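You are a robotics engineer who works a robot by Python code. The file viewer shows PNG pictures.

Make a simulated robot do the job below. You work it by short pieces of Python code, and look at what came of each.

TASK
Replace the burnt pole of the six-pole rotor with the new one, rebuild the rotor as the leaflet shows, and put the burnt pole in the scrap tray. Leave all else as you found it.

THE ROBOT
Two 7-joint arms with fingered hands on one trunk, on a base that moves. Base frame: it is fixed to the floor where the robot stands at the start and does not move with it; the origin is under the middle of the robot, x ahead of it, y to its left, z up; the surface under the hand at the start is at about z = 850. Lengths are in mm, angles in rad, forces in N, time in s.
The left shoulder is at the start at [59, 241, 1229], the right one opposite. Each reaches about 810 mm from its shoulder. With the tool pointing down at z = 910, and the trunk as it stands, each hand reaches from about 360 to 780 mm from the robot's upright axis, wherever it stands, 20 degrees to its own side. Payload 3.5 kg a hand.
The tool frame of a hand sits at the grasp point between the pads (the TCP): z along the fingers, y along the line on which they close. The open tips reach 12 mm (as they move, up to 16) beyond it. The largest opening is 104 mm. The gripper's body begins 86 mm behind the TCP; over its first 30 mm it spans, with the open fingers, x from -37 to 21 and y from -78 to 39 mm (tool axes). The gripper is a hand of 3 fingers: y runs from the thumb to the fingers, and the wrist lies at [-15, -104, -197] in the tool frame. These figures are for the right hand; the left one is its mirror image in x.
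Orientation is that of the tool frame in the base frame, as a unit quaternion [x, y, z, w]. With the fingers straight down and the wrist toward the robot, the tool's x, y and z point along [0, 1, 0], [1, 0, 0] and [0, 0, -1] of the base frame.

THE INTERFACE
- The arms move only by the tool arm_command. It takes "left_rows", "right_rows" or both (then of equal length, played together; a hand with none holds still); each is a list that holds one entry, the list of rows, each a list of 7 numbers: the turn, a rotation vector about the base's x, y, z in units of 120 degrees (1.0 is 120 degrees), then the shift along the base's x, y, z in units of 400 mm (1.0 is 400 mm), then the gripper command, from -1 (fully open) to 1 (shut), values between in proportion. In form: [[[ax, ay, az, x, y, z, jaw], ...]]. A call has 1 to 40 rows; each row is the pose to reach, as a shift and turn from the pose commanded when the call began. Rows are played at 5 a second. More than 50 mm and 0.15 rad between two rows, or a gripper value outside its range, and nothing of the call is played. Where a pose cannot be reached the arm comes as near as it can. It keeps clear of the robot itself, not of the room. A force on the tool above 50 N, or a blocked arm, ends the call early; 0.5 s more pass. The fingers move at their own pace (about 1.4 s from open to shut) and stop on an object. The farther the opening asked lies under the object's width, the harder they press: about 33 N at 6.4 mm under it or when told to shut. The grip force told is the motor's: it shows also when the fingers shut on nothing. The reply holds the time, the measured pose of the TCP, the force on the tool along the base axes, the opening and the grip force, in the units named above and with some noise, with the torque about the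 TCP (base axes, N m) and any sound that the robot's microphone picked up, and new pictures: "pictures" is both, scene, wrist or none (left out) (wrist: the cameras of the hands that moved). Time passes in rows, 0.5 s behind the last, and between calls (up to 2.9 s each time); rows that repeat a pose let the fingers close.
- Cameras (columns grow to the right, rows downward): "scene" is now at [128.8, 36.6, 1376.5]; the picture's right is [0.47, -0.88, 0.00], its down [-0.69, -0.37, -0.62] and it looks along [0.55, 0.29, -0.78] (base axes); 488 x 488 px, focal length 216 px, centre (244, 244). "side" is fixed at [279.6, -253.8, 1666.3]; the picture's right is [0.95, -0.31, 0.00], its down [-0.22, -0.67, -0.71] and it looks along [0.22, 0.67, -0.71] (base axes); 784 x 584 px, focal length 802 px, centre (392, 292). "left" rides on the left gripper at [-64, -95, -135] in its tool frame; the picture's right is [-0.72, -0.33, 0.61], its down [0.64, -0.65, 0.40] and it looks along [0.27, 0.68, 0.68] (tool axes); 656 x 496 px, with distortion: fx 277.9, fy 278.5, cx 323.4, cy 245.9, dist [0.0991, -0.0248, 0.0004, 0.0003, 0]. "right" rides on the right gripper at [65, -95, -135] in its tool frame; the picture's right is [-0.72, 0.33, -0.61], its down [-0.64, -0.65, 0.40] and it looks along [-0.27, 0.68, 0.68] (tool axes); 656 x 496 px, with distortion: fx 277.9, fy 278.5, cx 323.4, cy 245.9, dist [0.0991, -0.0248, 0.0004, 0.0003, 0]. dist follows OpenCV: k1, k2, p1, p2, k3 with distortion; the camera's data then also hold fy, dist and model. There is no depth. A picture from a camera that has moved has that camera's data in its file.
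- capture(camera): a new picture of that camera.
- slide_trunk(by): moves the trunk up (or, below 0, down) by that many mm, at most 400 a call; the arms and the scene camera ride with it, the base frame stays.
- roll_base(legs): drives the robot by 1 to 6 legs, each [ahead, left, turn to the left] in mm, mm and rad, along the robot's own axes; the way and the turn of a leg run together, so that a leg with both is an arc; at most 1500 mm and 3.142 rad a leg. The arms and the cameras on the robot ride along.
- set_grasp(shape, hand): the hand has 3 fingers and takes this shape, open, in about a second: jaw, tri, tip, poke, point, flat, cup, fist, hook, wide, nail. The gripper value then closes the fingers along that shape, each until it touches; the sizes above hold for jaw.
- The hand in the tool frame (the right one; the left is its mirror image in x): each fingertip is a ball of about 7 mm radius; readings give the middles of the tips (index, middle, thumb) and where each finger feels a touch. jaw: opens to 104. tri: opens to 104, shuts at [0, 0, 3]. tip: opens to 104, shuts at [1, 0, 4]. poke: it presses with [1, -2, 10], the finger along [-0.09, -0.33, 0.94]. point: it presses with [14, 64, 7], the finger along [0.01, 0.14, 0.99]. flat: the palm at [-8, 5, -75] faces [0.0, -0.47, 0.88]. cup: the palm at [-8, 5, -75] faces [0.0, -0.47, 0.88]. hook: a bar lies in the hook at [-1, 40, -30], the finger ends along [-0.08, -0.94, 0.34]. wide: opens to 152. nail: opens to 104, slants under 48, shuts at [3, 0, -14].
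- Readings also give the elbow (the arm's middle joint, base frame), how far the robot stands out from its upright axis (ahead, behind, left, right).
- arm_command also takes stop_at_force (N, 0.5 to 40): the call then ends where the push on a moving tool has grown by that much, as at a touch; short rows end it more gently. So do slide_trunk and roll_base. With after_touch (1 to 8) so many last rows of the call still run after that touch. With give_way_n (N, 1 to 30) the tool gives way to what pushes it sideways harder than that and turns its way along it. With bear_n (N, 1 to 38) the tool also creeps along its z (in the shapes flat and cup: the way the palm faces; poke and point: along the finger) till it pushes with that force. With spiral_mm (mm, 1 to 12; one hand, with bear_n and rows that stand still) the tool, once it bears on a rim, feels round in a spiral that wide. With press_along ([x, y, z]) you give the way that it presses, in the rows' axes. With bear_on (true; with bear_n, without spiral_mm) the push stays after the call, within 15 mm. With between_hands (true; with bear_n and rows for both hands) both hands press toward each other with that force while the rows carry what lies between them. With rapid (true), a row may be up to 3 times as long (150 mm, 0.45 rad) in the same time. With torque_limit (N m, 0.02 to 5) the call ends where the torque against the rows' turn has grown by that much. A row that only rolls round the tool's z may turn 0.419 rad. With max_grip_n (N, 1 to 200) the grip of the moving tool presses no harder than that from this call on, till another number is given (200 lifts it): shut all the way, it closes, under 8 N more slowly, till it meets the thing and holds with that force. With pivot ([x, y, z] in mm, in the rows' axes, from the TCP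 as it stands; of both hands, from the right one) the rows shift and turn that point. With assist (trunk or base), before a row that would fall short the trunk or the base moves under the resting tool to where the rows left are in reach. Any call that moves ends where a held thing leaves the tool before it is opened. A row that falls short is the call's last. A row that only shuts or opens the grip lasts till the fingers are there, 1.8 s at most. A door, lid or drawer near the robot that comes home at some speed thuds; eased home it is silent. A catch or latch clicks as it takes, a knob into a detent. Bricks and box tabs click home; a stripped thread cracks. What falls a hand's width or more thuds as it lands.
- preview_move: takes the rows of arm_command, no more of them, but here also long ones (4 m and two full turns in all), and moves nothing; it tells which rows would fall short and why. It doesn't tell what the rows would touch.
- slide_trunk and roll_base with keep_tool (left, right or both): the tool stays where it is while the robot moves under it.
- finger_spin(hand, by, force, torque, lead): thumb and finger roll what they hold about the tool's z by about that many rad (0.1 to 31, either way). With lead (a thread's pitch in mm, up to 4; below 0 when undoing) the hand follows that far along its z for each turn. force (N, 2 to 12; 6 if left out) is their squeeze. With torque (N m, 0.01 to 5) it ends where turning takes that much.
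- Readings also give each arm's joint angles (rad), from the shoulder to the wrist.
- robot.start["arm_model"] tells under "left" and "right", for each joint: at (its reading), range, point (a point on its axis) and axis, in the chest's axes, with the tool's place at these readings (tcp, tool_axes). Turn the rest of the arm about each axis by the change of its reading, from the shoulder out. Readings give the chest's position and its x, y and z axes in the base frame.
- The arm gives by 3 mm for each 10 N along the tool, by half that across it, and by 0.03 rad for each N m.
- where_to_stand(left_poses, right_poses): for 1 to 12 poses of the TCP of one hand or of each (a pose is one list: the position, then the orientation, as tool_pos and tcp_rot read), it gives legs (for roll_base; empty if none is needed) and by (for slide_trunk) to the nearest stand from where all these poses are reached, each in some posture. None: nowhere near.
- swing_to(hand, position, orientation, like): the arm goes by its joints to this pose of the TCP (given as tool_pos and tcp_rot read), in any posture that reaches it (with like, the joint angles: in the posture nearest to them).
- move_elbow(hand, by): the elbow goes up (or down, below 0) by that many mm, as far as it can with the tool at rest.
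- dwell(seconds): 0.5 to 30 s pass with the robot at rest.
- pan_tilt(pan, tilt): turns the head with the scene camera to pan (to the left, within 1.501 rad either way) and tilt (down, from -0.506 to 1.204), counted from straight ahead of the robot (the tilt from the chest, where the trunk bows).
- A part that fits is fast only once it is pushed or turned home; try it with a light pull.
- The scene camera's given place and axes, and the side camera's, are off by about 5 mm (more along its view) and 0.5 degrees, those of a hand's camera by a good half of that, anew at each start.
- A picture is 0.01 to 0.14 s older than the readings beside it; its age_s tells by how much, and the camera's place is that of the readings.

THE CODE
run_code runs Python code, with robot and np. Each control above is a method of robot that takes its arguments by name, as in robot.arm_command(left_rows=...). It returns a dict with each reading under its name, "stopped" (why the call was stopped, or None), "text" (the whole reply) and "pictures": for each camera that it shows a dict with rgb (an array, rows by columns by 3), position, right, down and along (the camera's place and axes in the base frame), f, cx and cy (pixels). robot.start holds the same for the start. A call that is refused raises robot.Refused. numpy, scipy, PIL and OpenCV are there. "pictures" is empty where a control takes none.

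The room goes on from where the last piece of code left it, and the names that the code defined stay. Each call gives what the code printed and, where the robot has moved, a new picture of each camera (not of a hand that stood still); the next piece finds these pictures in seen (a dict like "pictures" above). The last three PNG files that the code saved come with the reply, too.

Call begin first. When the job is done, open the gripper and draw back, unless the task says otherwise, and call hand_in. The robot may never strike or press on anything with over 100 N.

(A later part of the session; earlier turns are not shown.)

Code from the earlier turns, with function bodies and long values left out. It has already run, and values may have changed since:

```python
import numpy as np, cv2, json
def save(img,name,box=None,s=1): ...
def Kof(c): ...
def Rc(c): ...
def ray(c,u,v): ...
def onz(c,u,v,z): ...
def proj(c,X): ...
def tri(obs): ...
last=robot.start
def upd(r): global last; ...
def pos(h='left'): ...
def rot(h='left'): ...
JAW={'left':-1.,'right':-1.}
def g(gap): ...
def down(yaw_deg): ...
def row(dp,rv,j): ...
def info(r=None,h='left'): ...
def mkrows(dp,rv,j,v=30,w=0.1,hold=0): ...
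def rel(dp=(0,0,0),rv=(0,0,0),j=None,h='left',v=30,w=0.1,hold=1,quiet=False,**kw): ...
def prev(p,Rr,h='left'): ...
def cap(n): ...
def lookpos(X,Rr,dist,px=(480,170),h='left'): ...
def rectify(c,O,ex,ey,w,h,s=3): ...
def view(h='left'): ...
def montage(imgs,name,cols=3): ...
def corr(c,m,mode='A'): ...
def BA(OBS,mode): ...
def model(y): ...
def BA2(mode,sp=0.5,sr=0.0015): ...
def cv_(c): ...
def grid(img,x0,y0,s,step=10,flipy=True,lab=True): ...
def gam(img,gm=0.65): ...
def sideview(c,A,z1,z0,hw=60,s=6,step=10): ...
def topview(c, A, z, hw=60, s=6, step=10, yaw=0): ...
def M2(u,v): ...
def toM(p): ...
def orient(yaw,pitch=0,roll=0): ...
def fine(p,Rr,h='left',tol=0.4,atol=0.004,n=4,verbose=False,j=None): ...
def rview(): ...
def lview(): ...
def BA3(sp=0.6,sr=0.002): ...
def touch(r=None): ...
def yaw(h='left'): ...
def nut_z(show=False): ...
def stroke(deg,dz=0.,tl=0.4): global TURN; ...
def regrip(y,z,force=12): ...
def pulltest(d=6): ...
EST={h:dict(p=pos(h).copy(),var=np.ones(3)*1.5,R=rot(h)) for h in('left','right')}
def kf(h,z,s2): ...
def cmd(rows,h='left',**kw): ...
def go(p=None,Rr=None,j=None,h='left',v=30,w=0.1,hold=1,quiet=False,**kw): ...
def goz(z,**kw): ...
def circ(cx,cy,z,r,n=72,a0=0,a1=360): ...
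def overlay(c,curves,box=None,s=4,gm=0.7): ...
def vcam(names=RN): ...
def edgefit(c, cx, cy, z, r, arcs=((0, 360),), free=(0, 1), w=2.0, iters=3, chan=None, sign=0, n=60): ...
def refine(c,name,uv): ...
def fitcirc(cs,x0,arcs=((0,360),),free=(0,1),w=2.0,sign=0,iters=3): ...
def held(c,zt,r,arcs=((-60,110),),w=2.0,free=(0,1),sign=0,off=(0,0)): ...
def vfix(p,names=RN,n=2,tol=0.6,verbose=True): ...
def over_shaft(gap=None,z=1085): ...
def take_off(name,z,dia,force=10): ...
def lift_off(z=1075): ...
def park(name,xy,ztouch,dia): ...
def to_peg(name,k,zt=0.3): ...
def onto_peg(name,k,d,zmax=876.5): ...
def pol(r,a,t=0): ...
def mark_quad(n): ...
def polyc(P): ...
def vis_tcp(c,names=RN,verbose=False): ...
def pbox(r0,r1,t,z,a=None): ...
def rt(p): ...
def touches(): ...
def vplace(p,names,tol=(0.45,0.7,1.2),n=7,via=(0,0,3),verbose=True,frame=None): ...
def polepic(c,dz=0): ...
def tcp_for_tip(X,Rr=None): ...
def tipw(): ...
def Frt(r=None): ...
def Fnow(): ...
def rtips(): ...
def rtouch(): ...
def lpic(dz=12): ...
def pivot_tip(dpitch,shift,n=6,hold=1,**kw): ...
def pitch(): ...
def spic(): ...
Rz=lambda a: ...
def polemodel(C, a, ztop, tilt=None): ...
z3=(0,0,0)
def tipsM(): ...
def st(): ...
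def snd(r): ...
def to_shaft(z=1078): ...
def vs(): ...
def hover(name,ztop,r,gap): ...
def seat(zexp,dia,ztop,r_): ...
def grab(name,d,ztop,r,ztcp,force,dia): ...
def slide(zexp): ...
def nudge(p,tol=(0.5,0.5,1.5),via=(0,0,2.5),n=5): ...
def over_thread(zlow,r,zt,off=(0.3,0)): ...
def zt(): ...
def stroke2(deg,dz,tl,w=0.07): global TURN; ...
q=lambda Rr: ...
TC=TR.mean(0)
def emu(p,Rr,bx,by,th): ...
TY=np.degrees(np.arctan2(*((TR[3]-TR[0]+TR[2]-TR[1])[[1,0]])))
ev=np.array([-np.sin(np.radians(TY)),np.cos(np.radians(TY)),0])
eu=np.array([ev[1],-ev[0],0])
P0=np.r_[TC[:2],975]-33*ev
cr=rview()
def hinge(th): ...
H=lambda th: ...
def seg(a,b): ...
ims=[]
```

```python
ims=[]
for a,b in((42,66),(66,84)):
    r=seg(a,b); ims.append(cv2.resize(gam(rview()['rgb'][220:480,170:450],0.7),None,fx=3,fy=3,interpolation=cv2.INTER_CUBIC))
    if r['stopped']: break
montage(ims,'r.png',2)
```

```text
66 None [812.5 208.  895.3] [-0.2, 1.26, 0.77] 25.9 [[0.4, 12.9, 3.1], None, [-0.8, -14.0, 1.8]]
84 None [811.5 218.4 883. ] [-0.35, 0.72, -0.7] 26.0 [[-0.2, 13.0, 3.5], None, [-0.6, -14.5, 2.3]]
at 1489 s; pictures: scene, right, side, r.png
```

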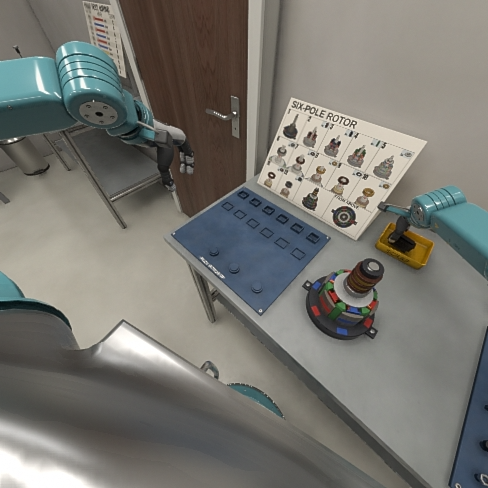

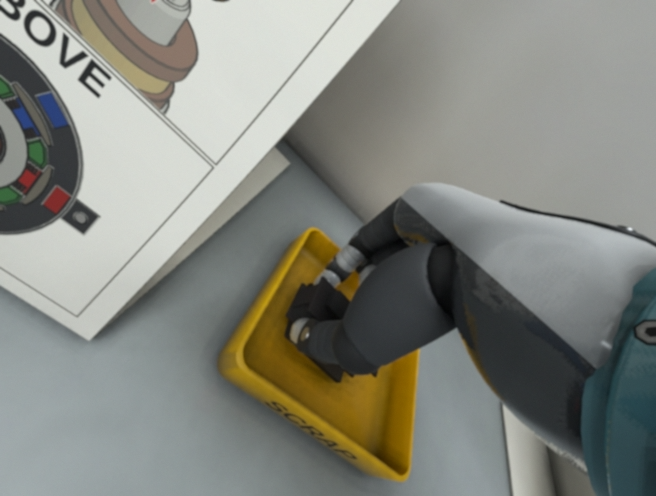

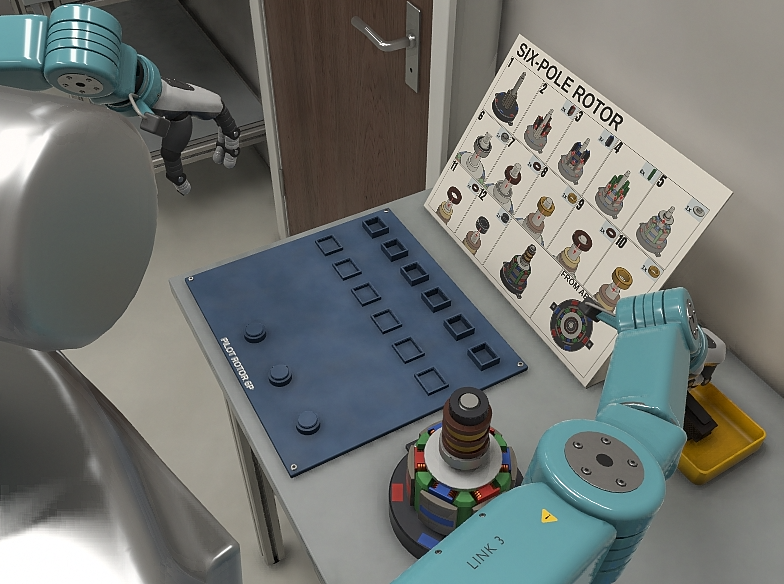

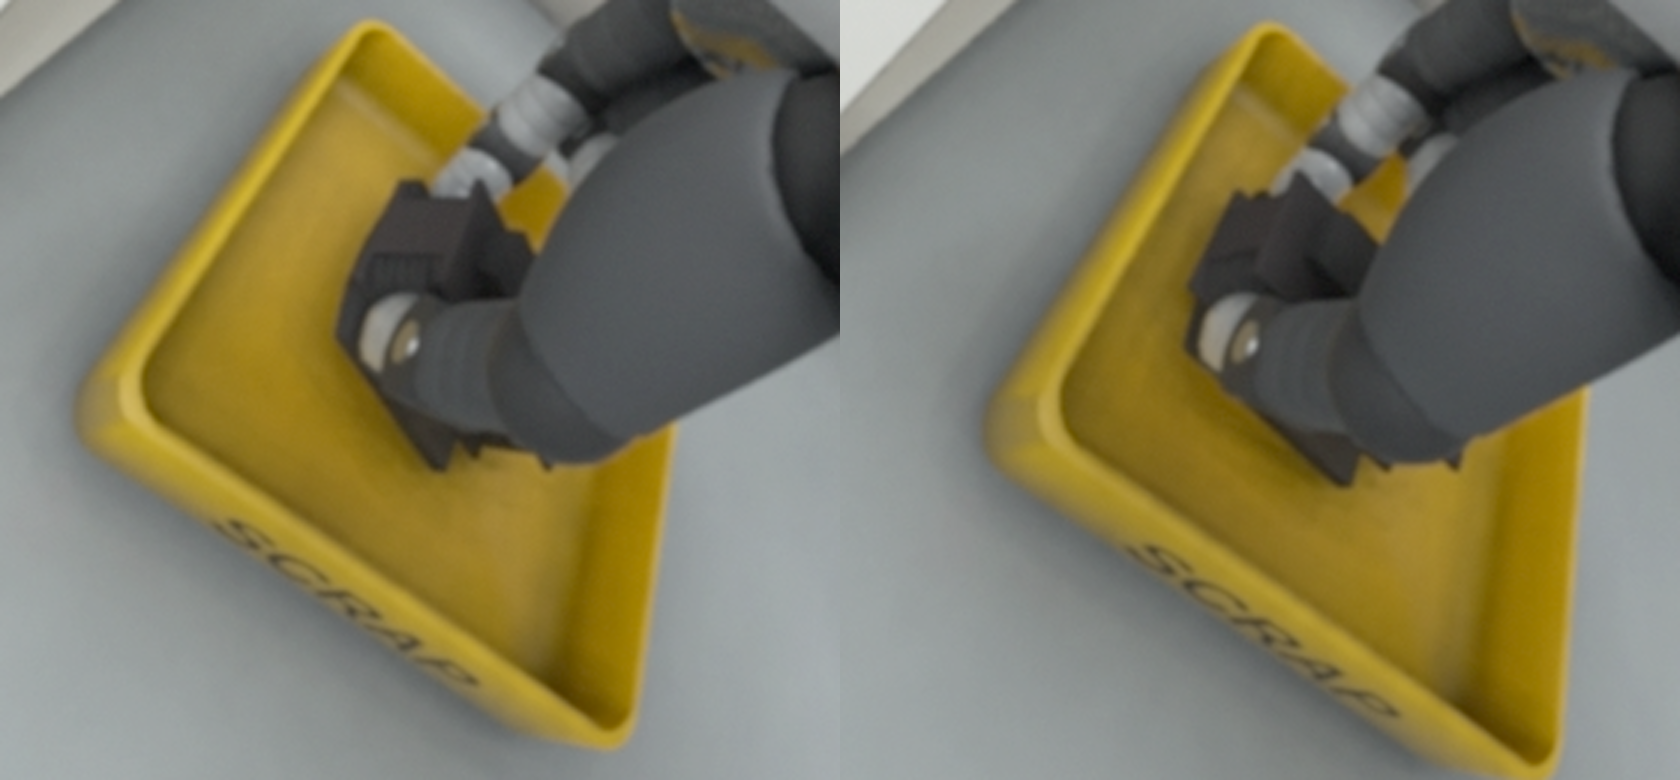

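```python
r=rel(ev*2.5+[0,0,-10],h='right',v=1.2,stop_at_force=3)
upd(robot.dwell(seconds=0.5)); print(last['right_mean force'],last['right_touch'])
r=cmd([row(z3,z3,g(x)) for x in (14,18,22,25,28,31,34,38,40,40)],'right'); print(snd(r),r['right_force'],r.get('right_touch'))
rel((0,0,40),h='right',v=5,stop_at_force=3)
rel(-ev*60+[0,0,70],h='right',v=15)
cr=rview(); save(cr,'r.png',box=(120,230,380,440),s=5)
```

```text
t=1491.8 right pos [809.9 220.7 875.2] yaw 12.7 z [0.005, -0.007, -1.0] F [0.3, 0.1, 1.3] M [-0.07, 0.0, -0.03] gap 26.2 grip 13.4 stop: stopped in row 10 (right hand): the force on the tool changed by as much as was asked; the commanded pose now lies on the row's line, as far along as the tool got
[-0.1, -0.35, 0.98] [[0.3, 11.8, 3.1], None, [0.4, -13.9, 1.8]]
[] [0.1, 0.3, -0.5] None
t=1497.2 right pos [810.4 220.3 913.6] yaw 12.7 z [0.002, -0.004, -1.0] F [-0.4, 0.3, -0.3] M [0.0, 0.02, -0.01] gap 41.6 grip 0.1 stop: None
t=1499.1 right pos [823.4 163.6 984.5] yaw 12.7 z [0.002, -0.004, -1.0] F [-0.4, 0.1, -0.3] M [-0.02, -0.01, 0.01] gap 41.3 grip 0.1 stop: None
at 1499 s; pictures: scene, right, side, r.png
```

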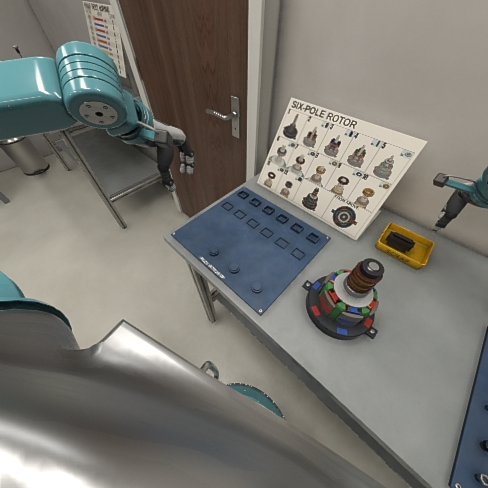

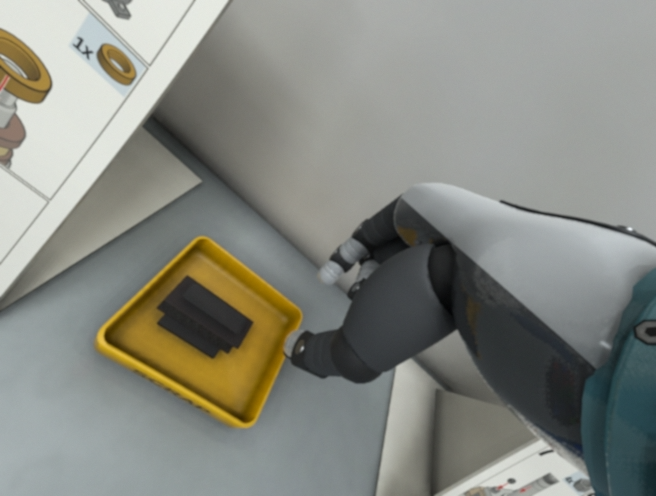

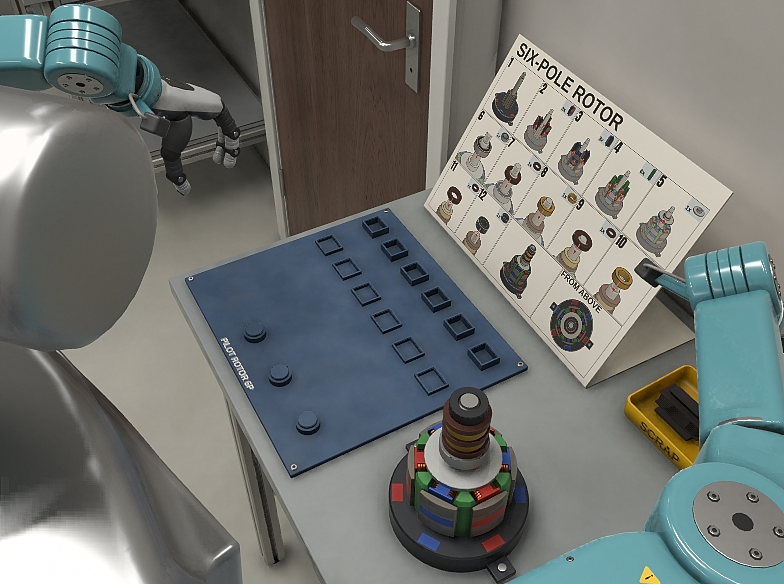

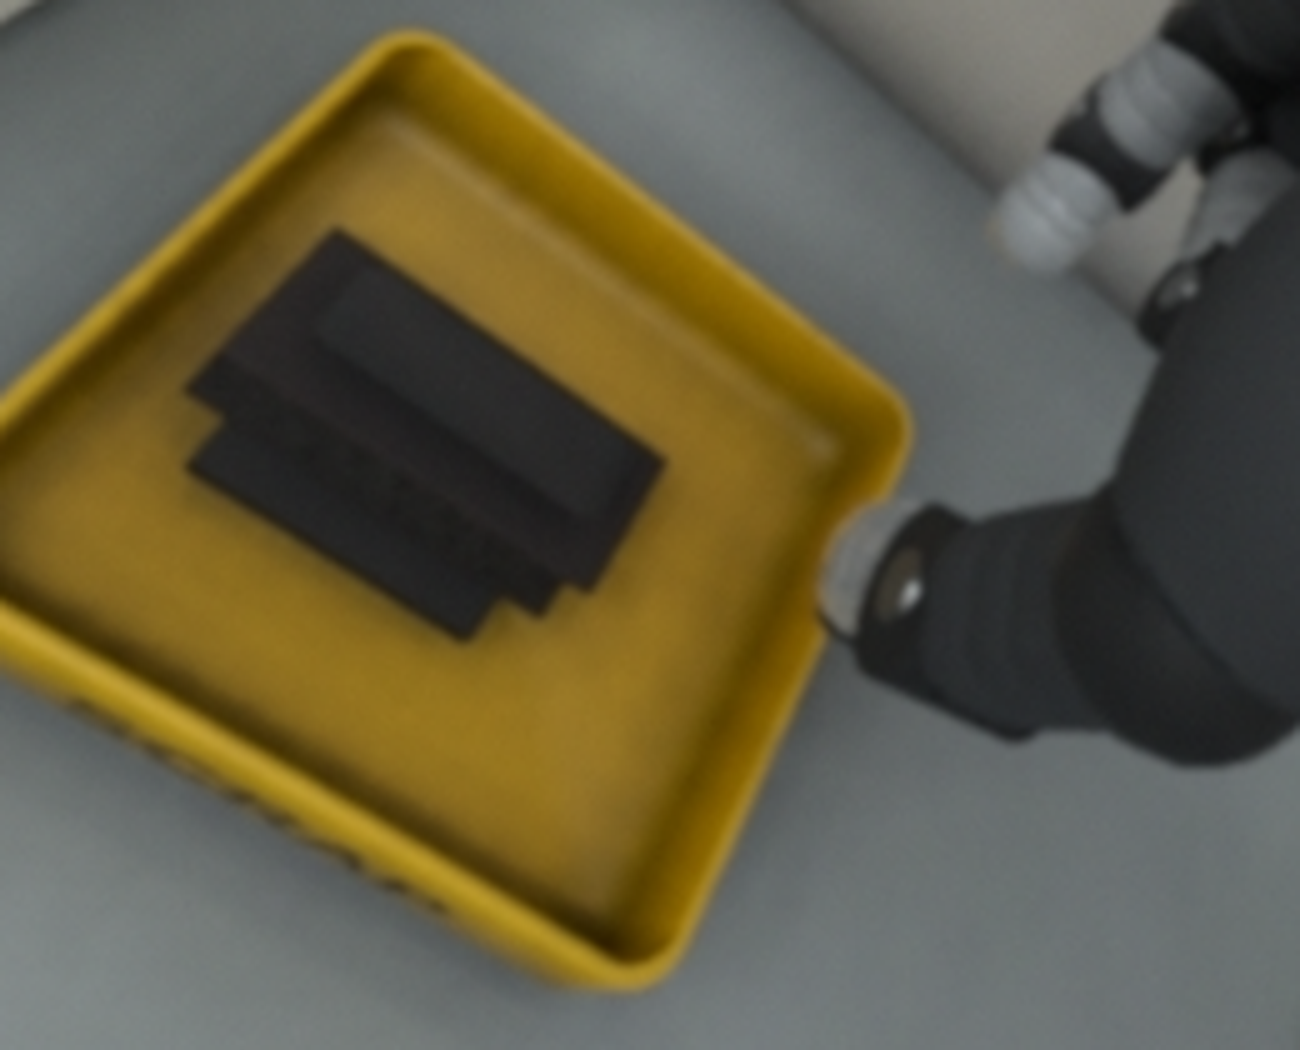

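```python
go((760,90,1060),down(14),h='right',v=20,quiet=True)
go((630,40,1085),down(16),h='right',j=-1,v=20)
rel(j=-1,hold=3,quiet=True)
r=upd(robot.roll_base(legs=[[0,0,-0.46],[-110,-55,0]],stop_at_force=10)); print(r['stopped'],r['robot x, y, heading'],snd(r))
for h in('left','right'): EST[h]['p']=pos(h).copy(); EST[h]['R']=rot(h); info(h=h)
upd(robot.dwell(seconds=3))
cs=robot.capture(camera='side')['pictures']['side']; sc=robot.capture(camera='scene')['pictures']['scene']
s0=robot.start['pictures']
montage([s0['side']['rgb'],cs['rgb']],'cmp.png',2)
montage([cv2.resize(s0['scene']['rgb'][80:400,60:488],None,fx=2.2,fy=2.2,interpolation=cv2.INTER_CUBIC),cv2.resize(sc['rgb'][80:400,60:488],None,fx=2.2,fy=2.2,interpolation=cv2.INTER_CUBIC)],'cmp2.png',2)
f=lambda im:cv2.resize(gam(im[370:584,375:555],0.75),None,fx=5,fy=5,interpolation=cv2.INTER_CUBIC)
montage([f(s0['side']['rgb']),f(cs['rgb'])],'cmp3.png',2)
```

```text
t=1502.8 right pos [ 631.1   38.6 1086.5] yaw 15.5 z [0.004, 0.002, -1.0] F [-0.2, -0.4, 0.0] M [0.0, -0.01, -0.05] gap 98.0 grip 0.0 stop: None
None [-19.5, 0.5, 0.003] []
t=1516.0 left pos [ 413.3  358.6 1088.3] yaw 10.7 z [0.0, 0.0, -1.0] F [-0.4, -0.1, -0.7] M [0.03, -0.01, -0.01] gap 96.2 grip 0.0 stop: None
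t=1516.0 right pos [ 454.7 -254.1 1084.9] yaw -10.6 z [0.003, -0.0, -1.0] F [0.0, 0.6, -0.3] M [-0.04, 0.0, 0.07] gap 98.0 grip 0.2 stop: None
at 1519 s; pictures: scene, right, left, side, cmp.png, cmp2.png, cmp3.png
```

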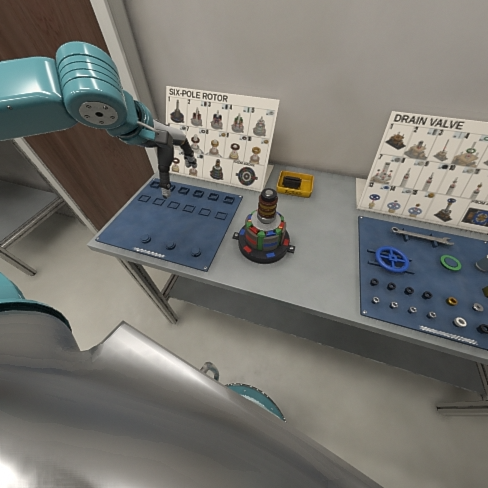

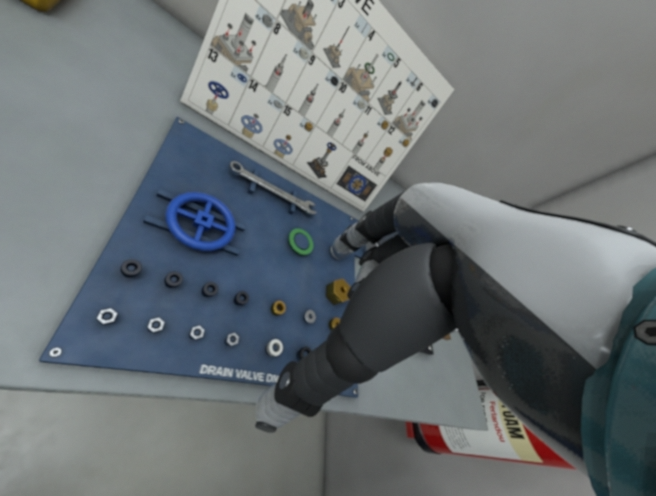

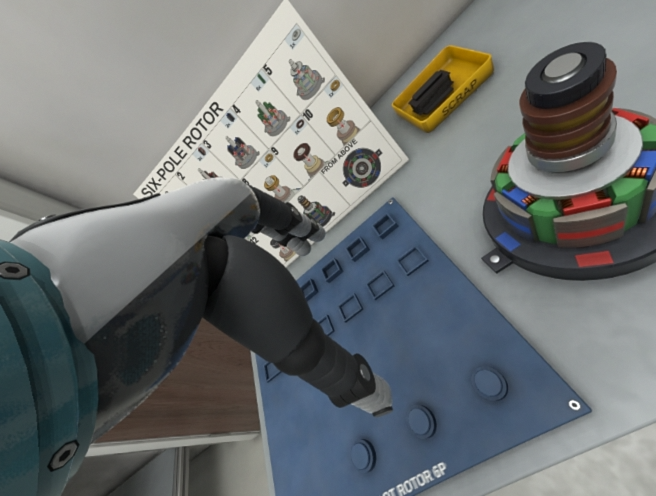

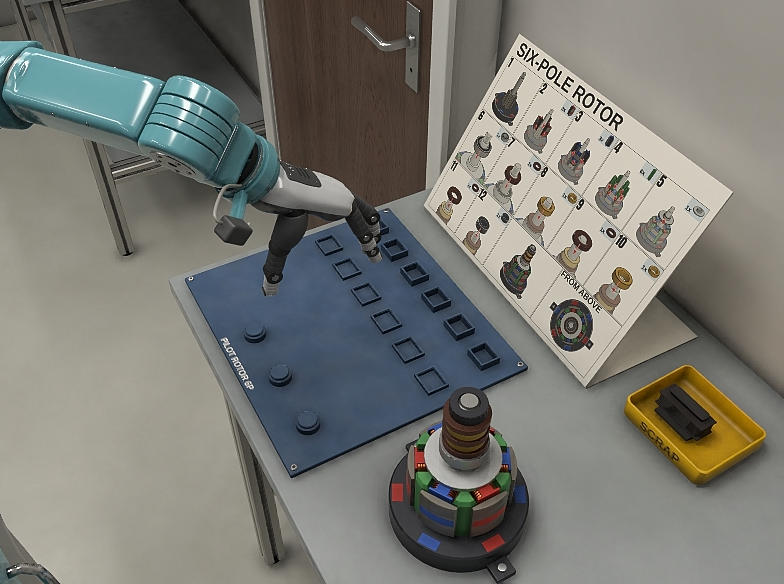

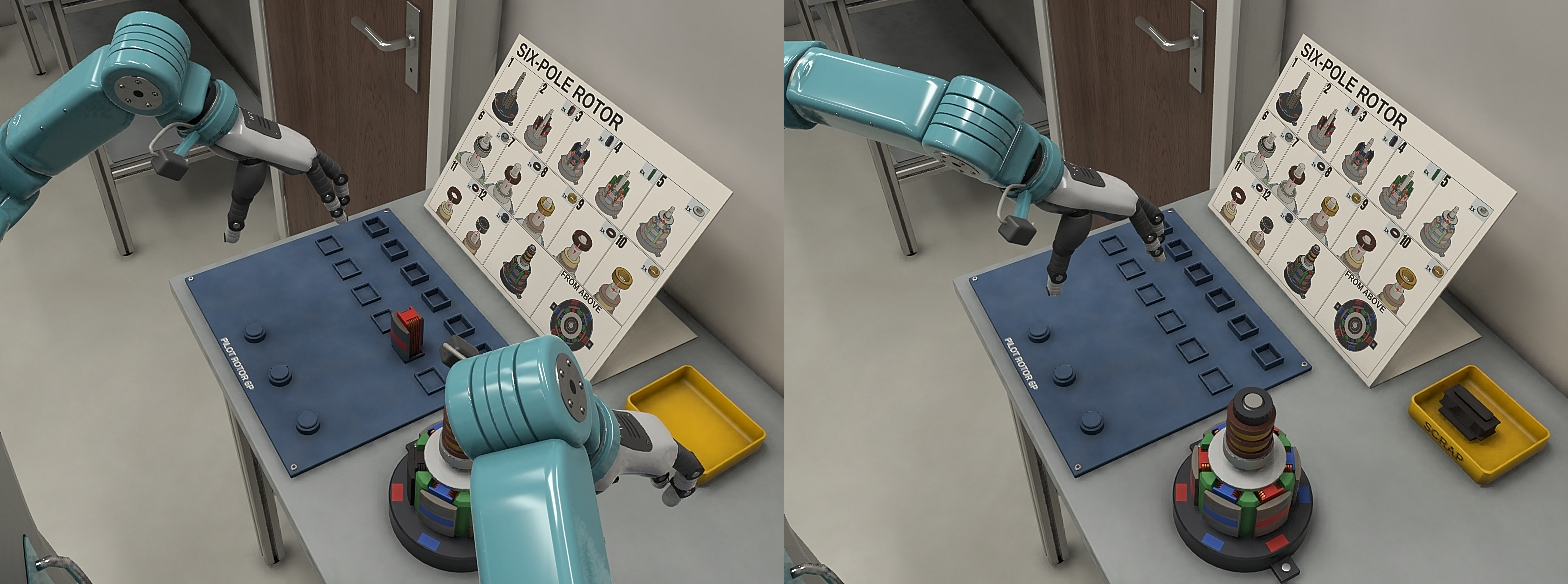

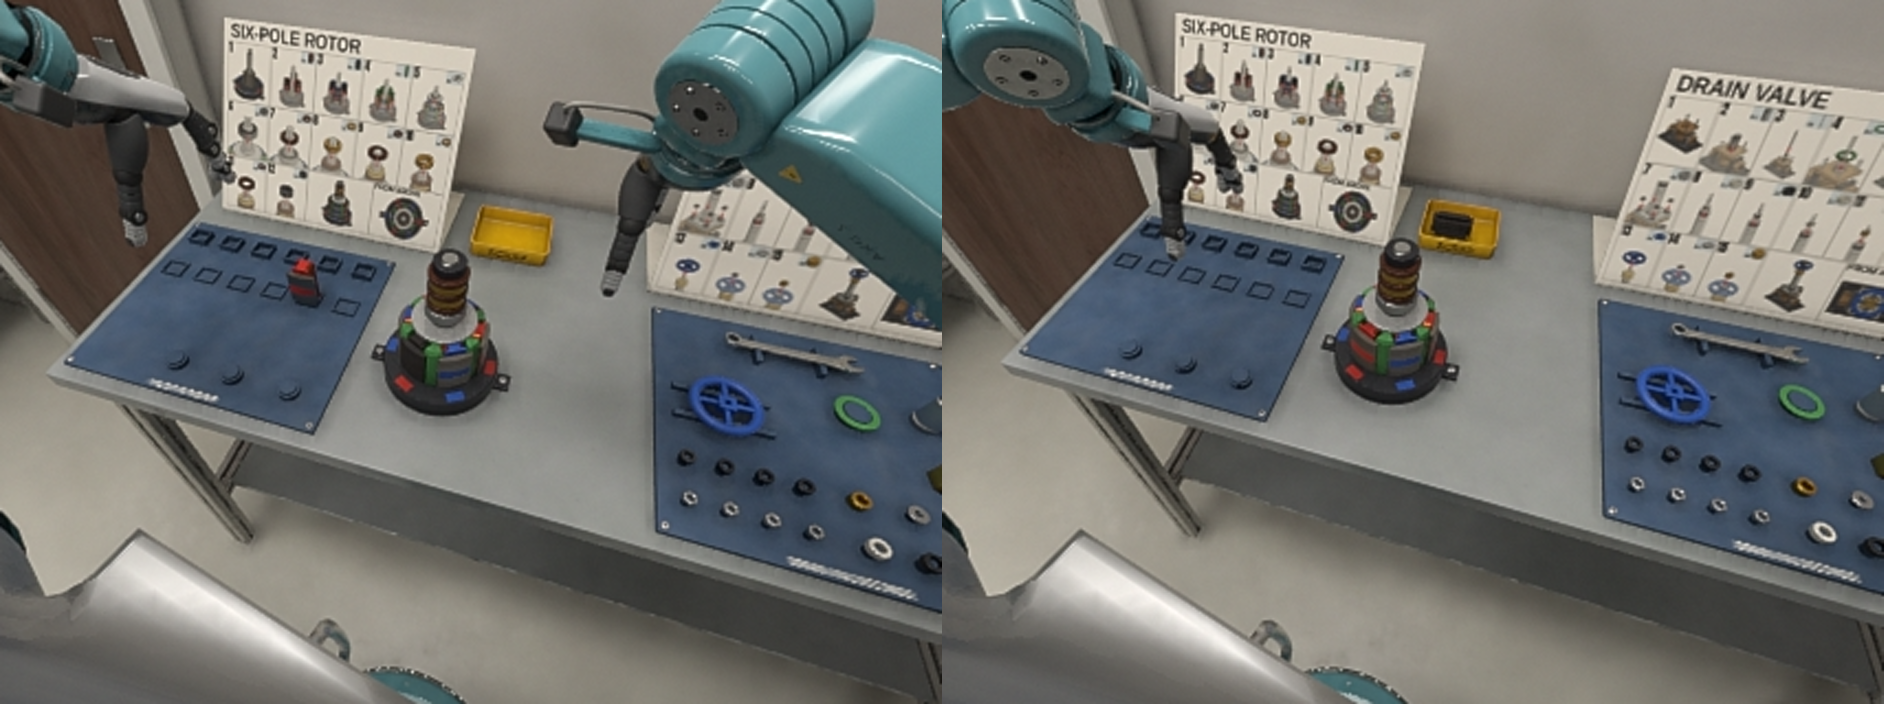

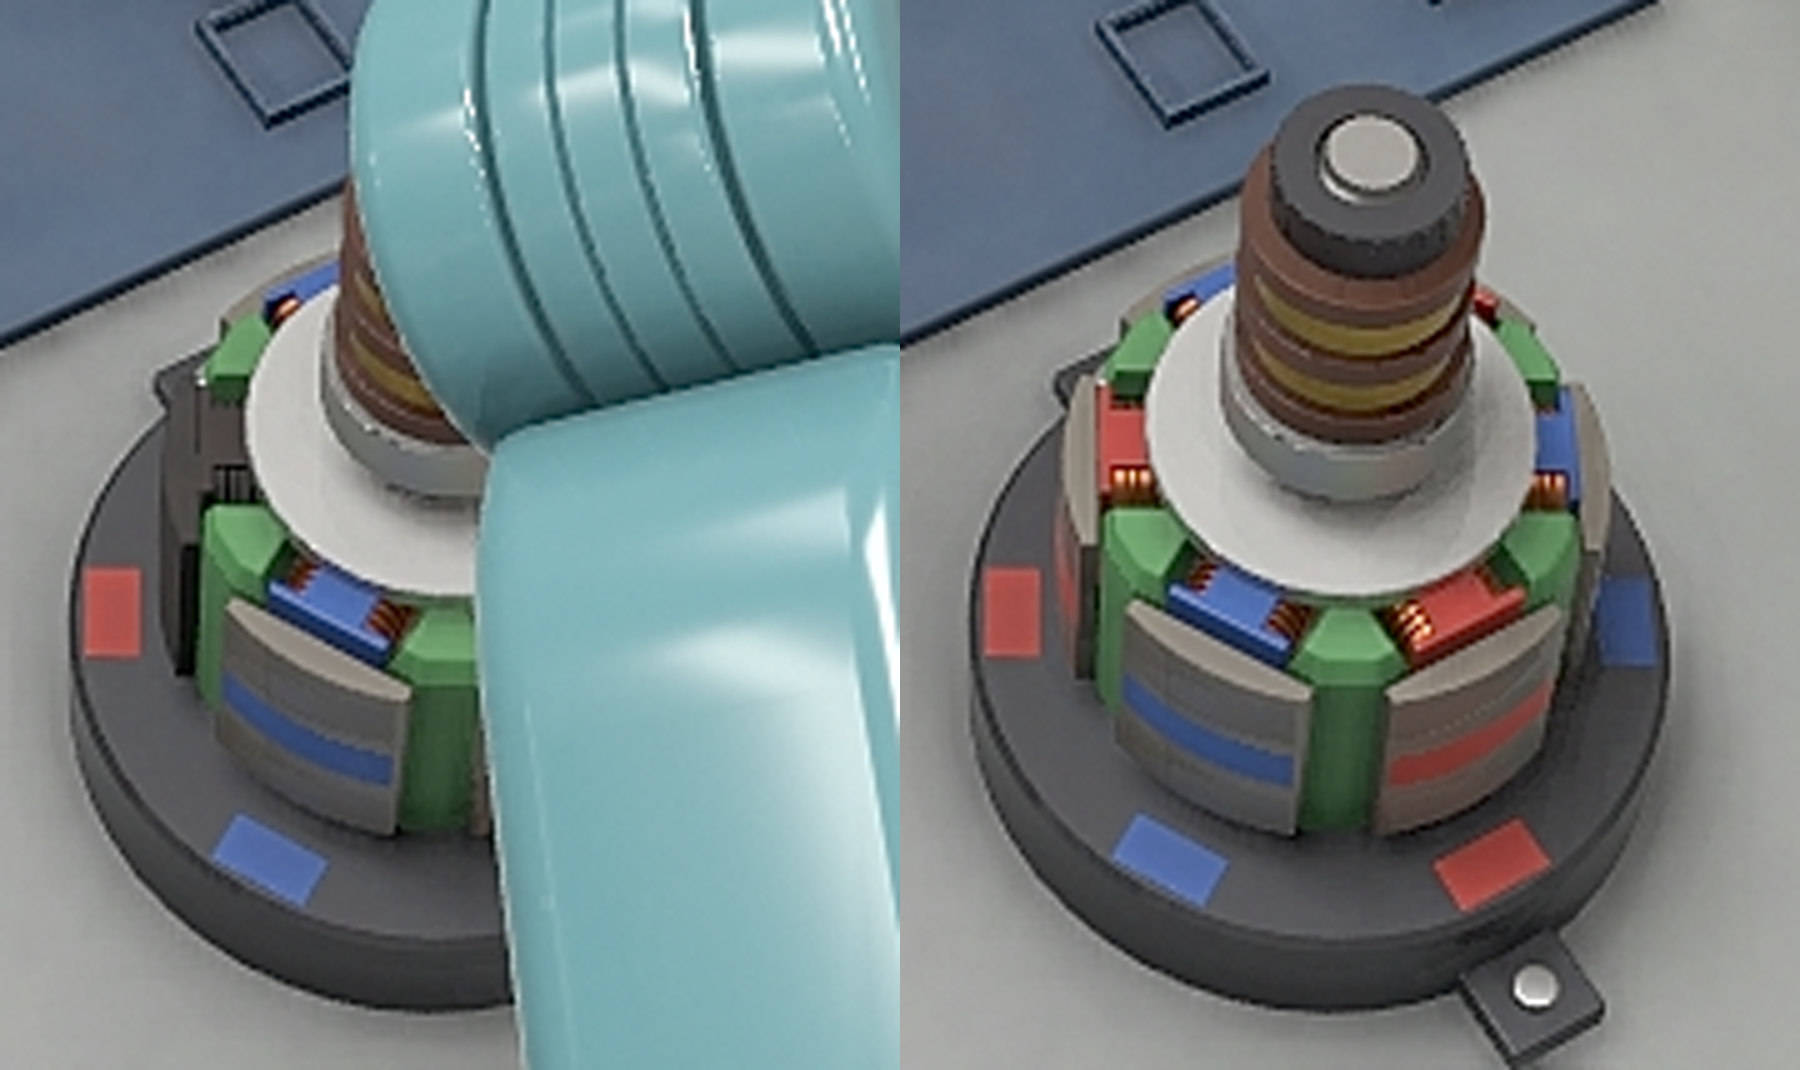

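Request:
hand_in()

```text
Handed in.
```

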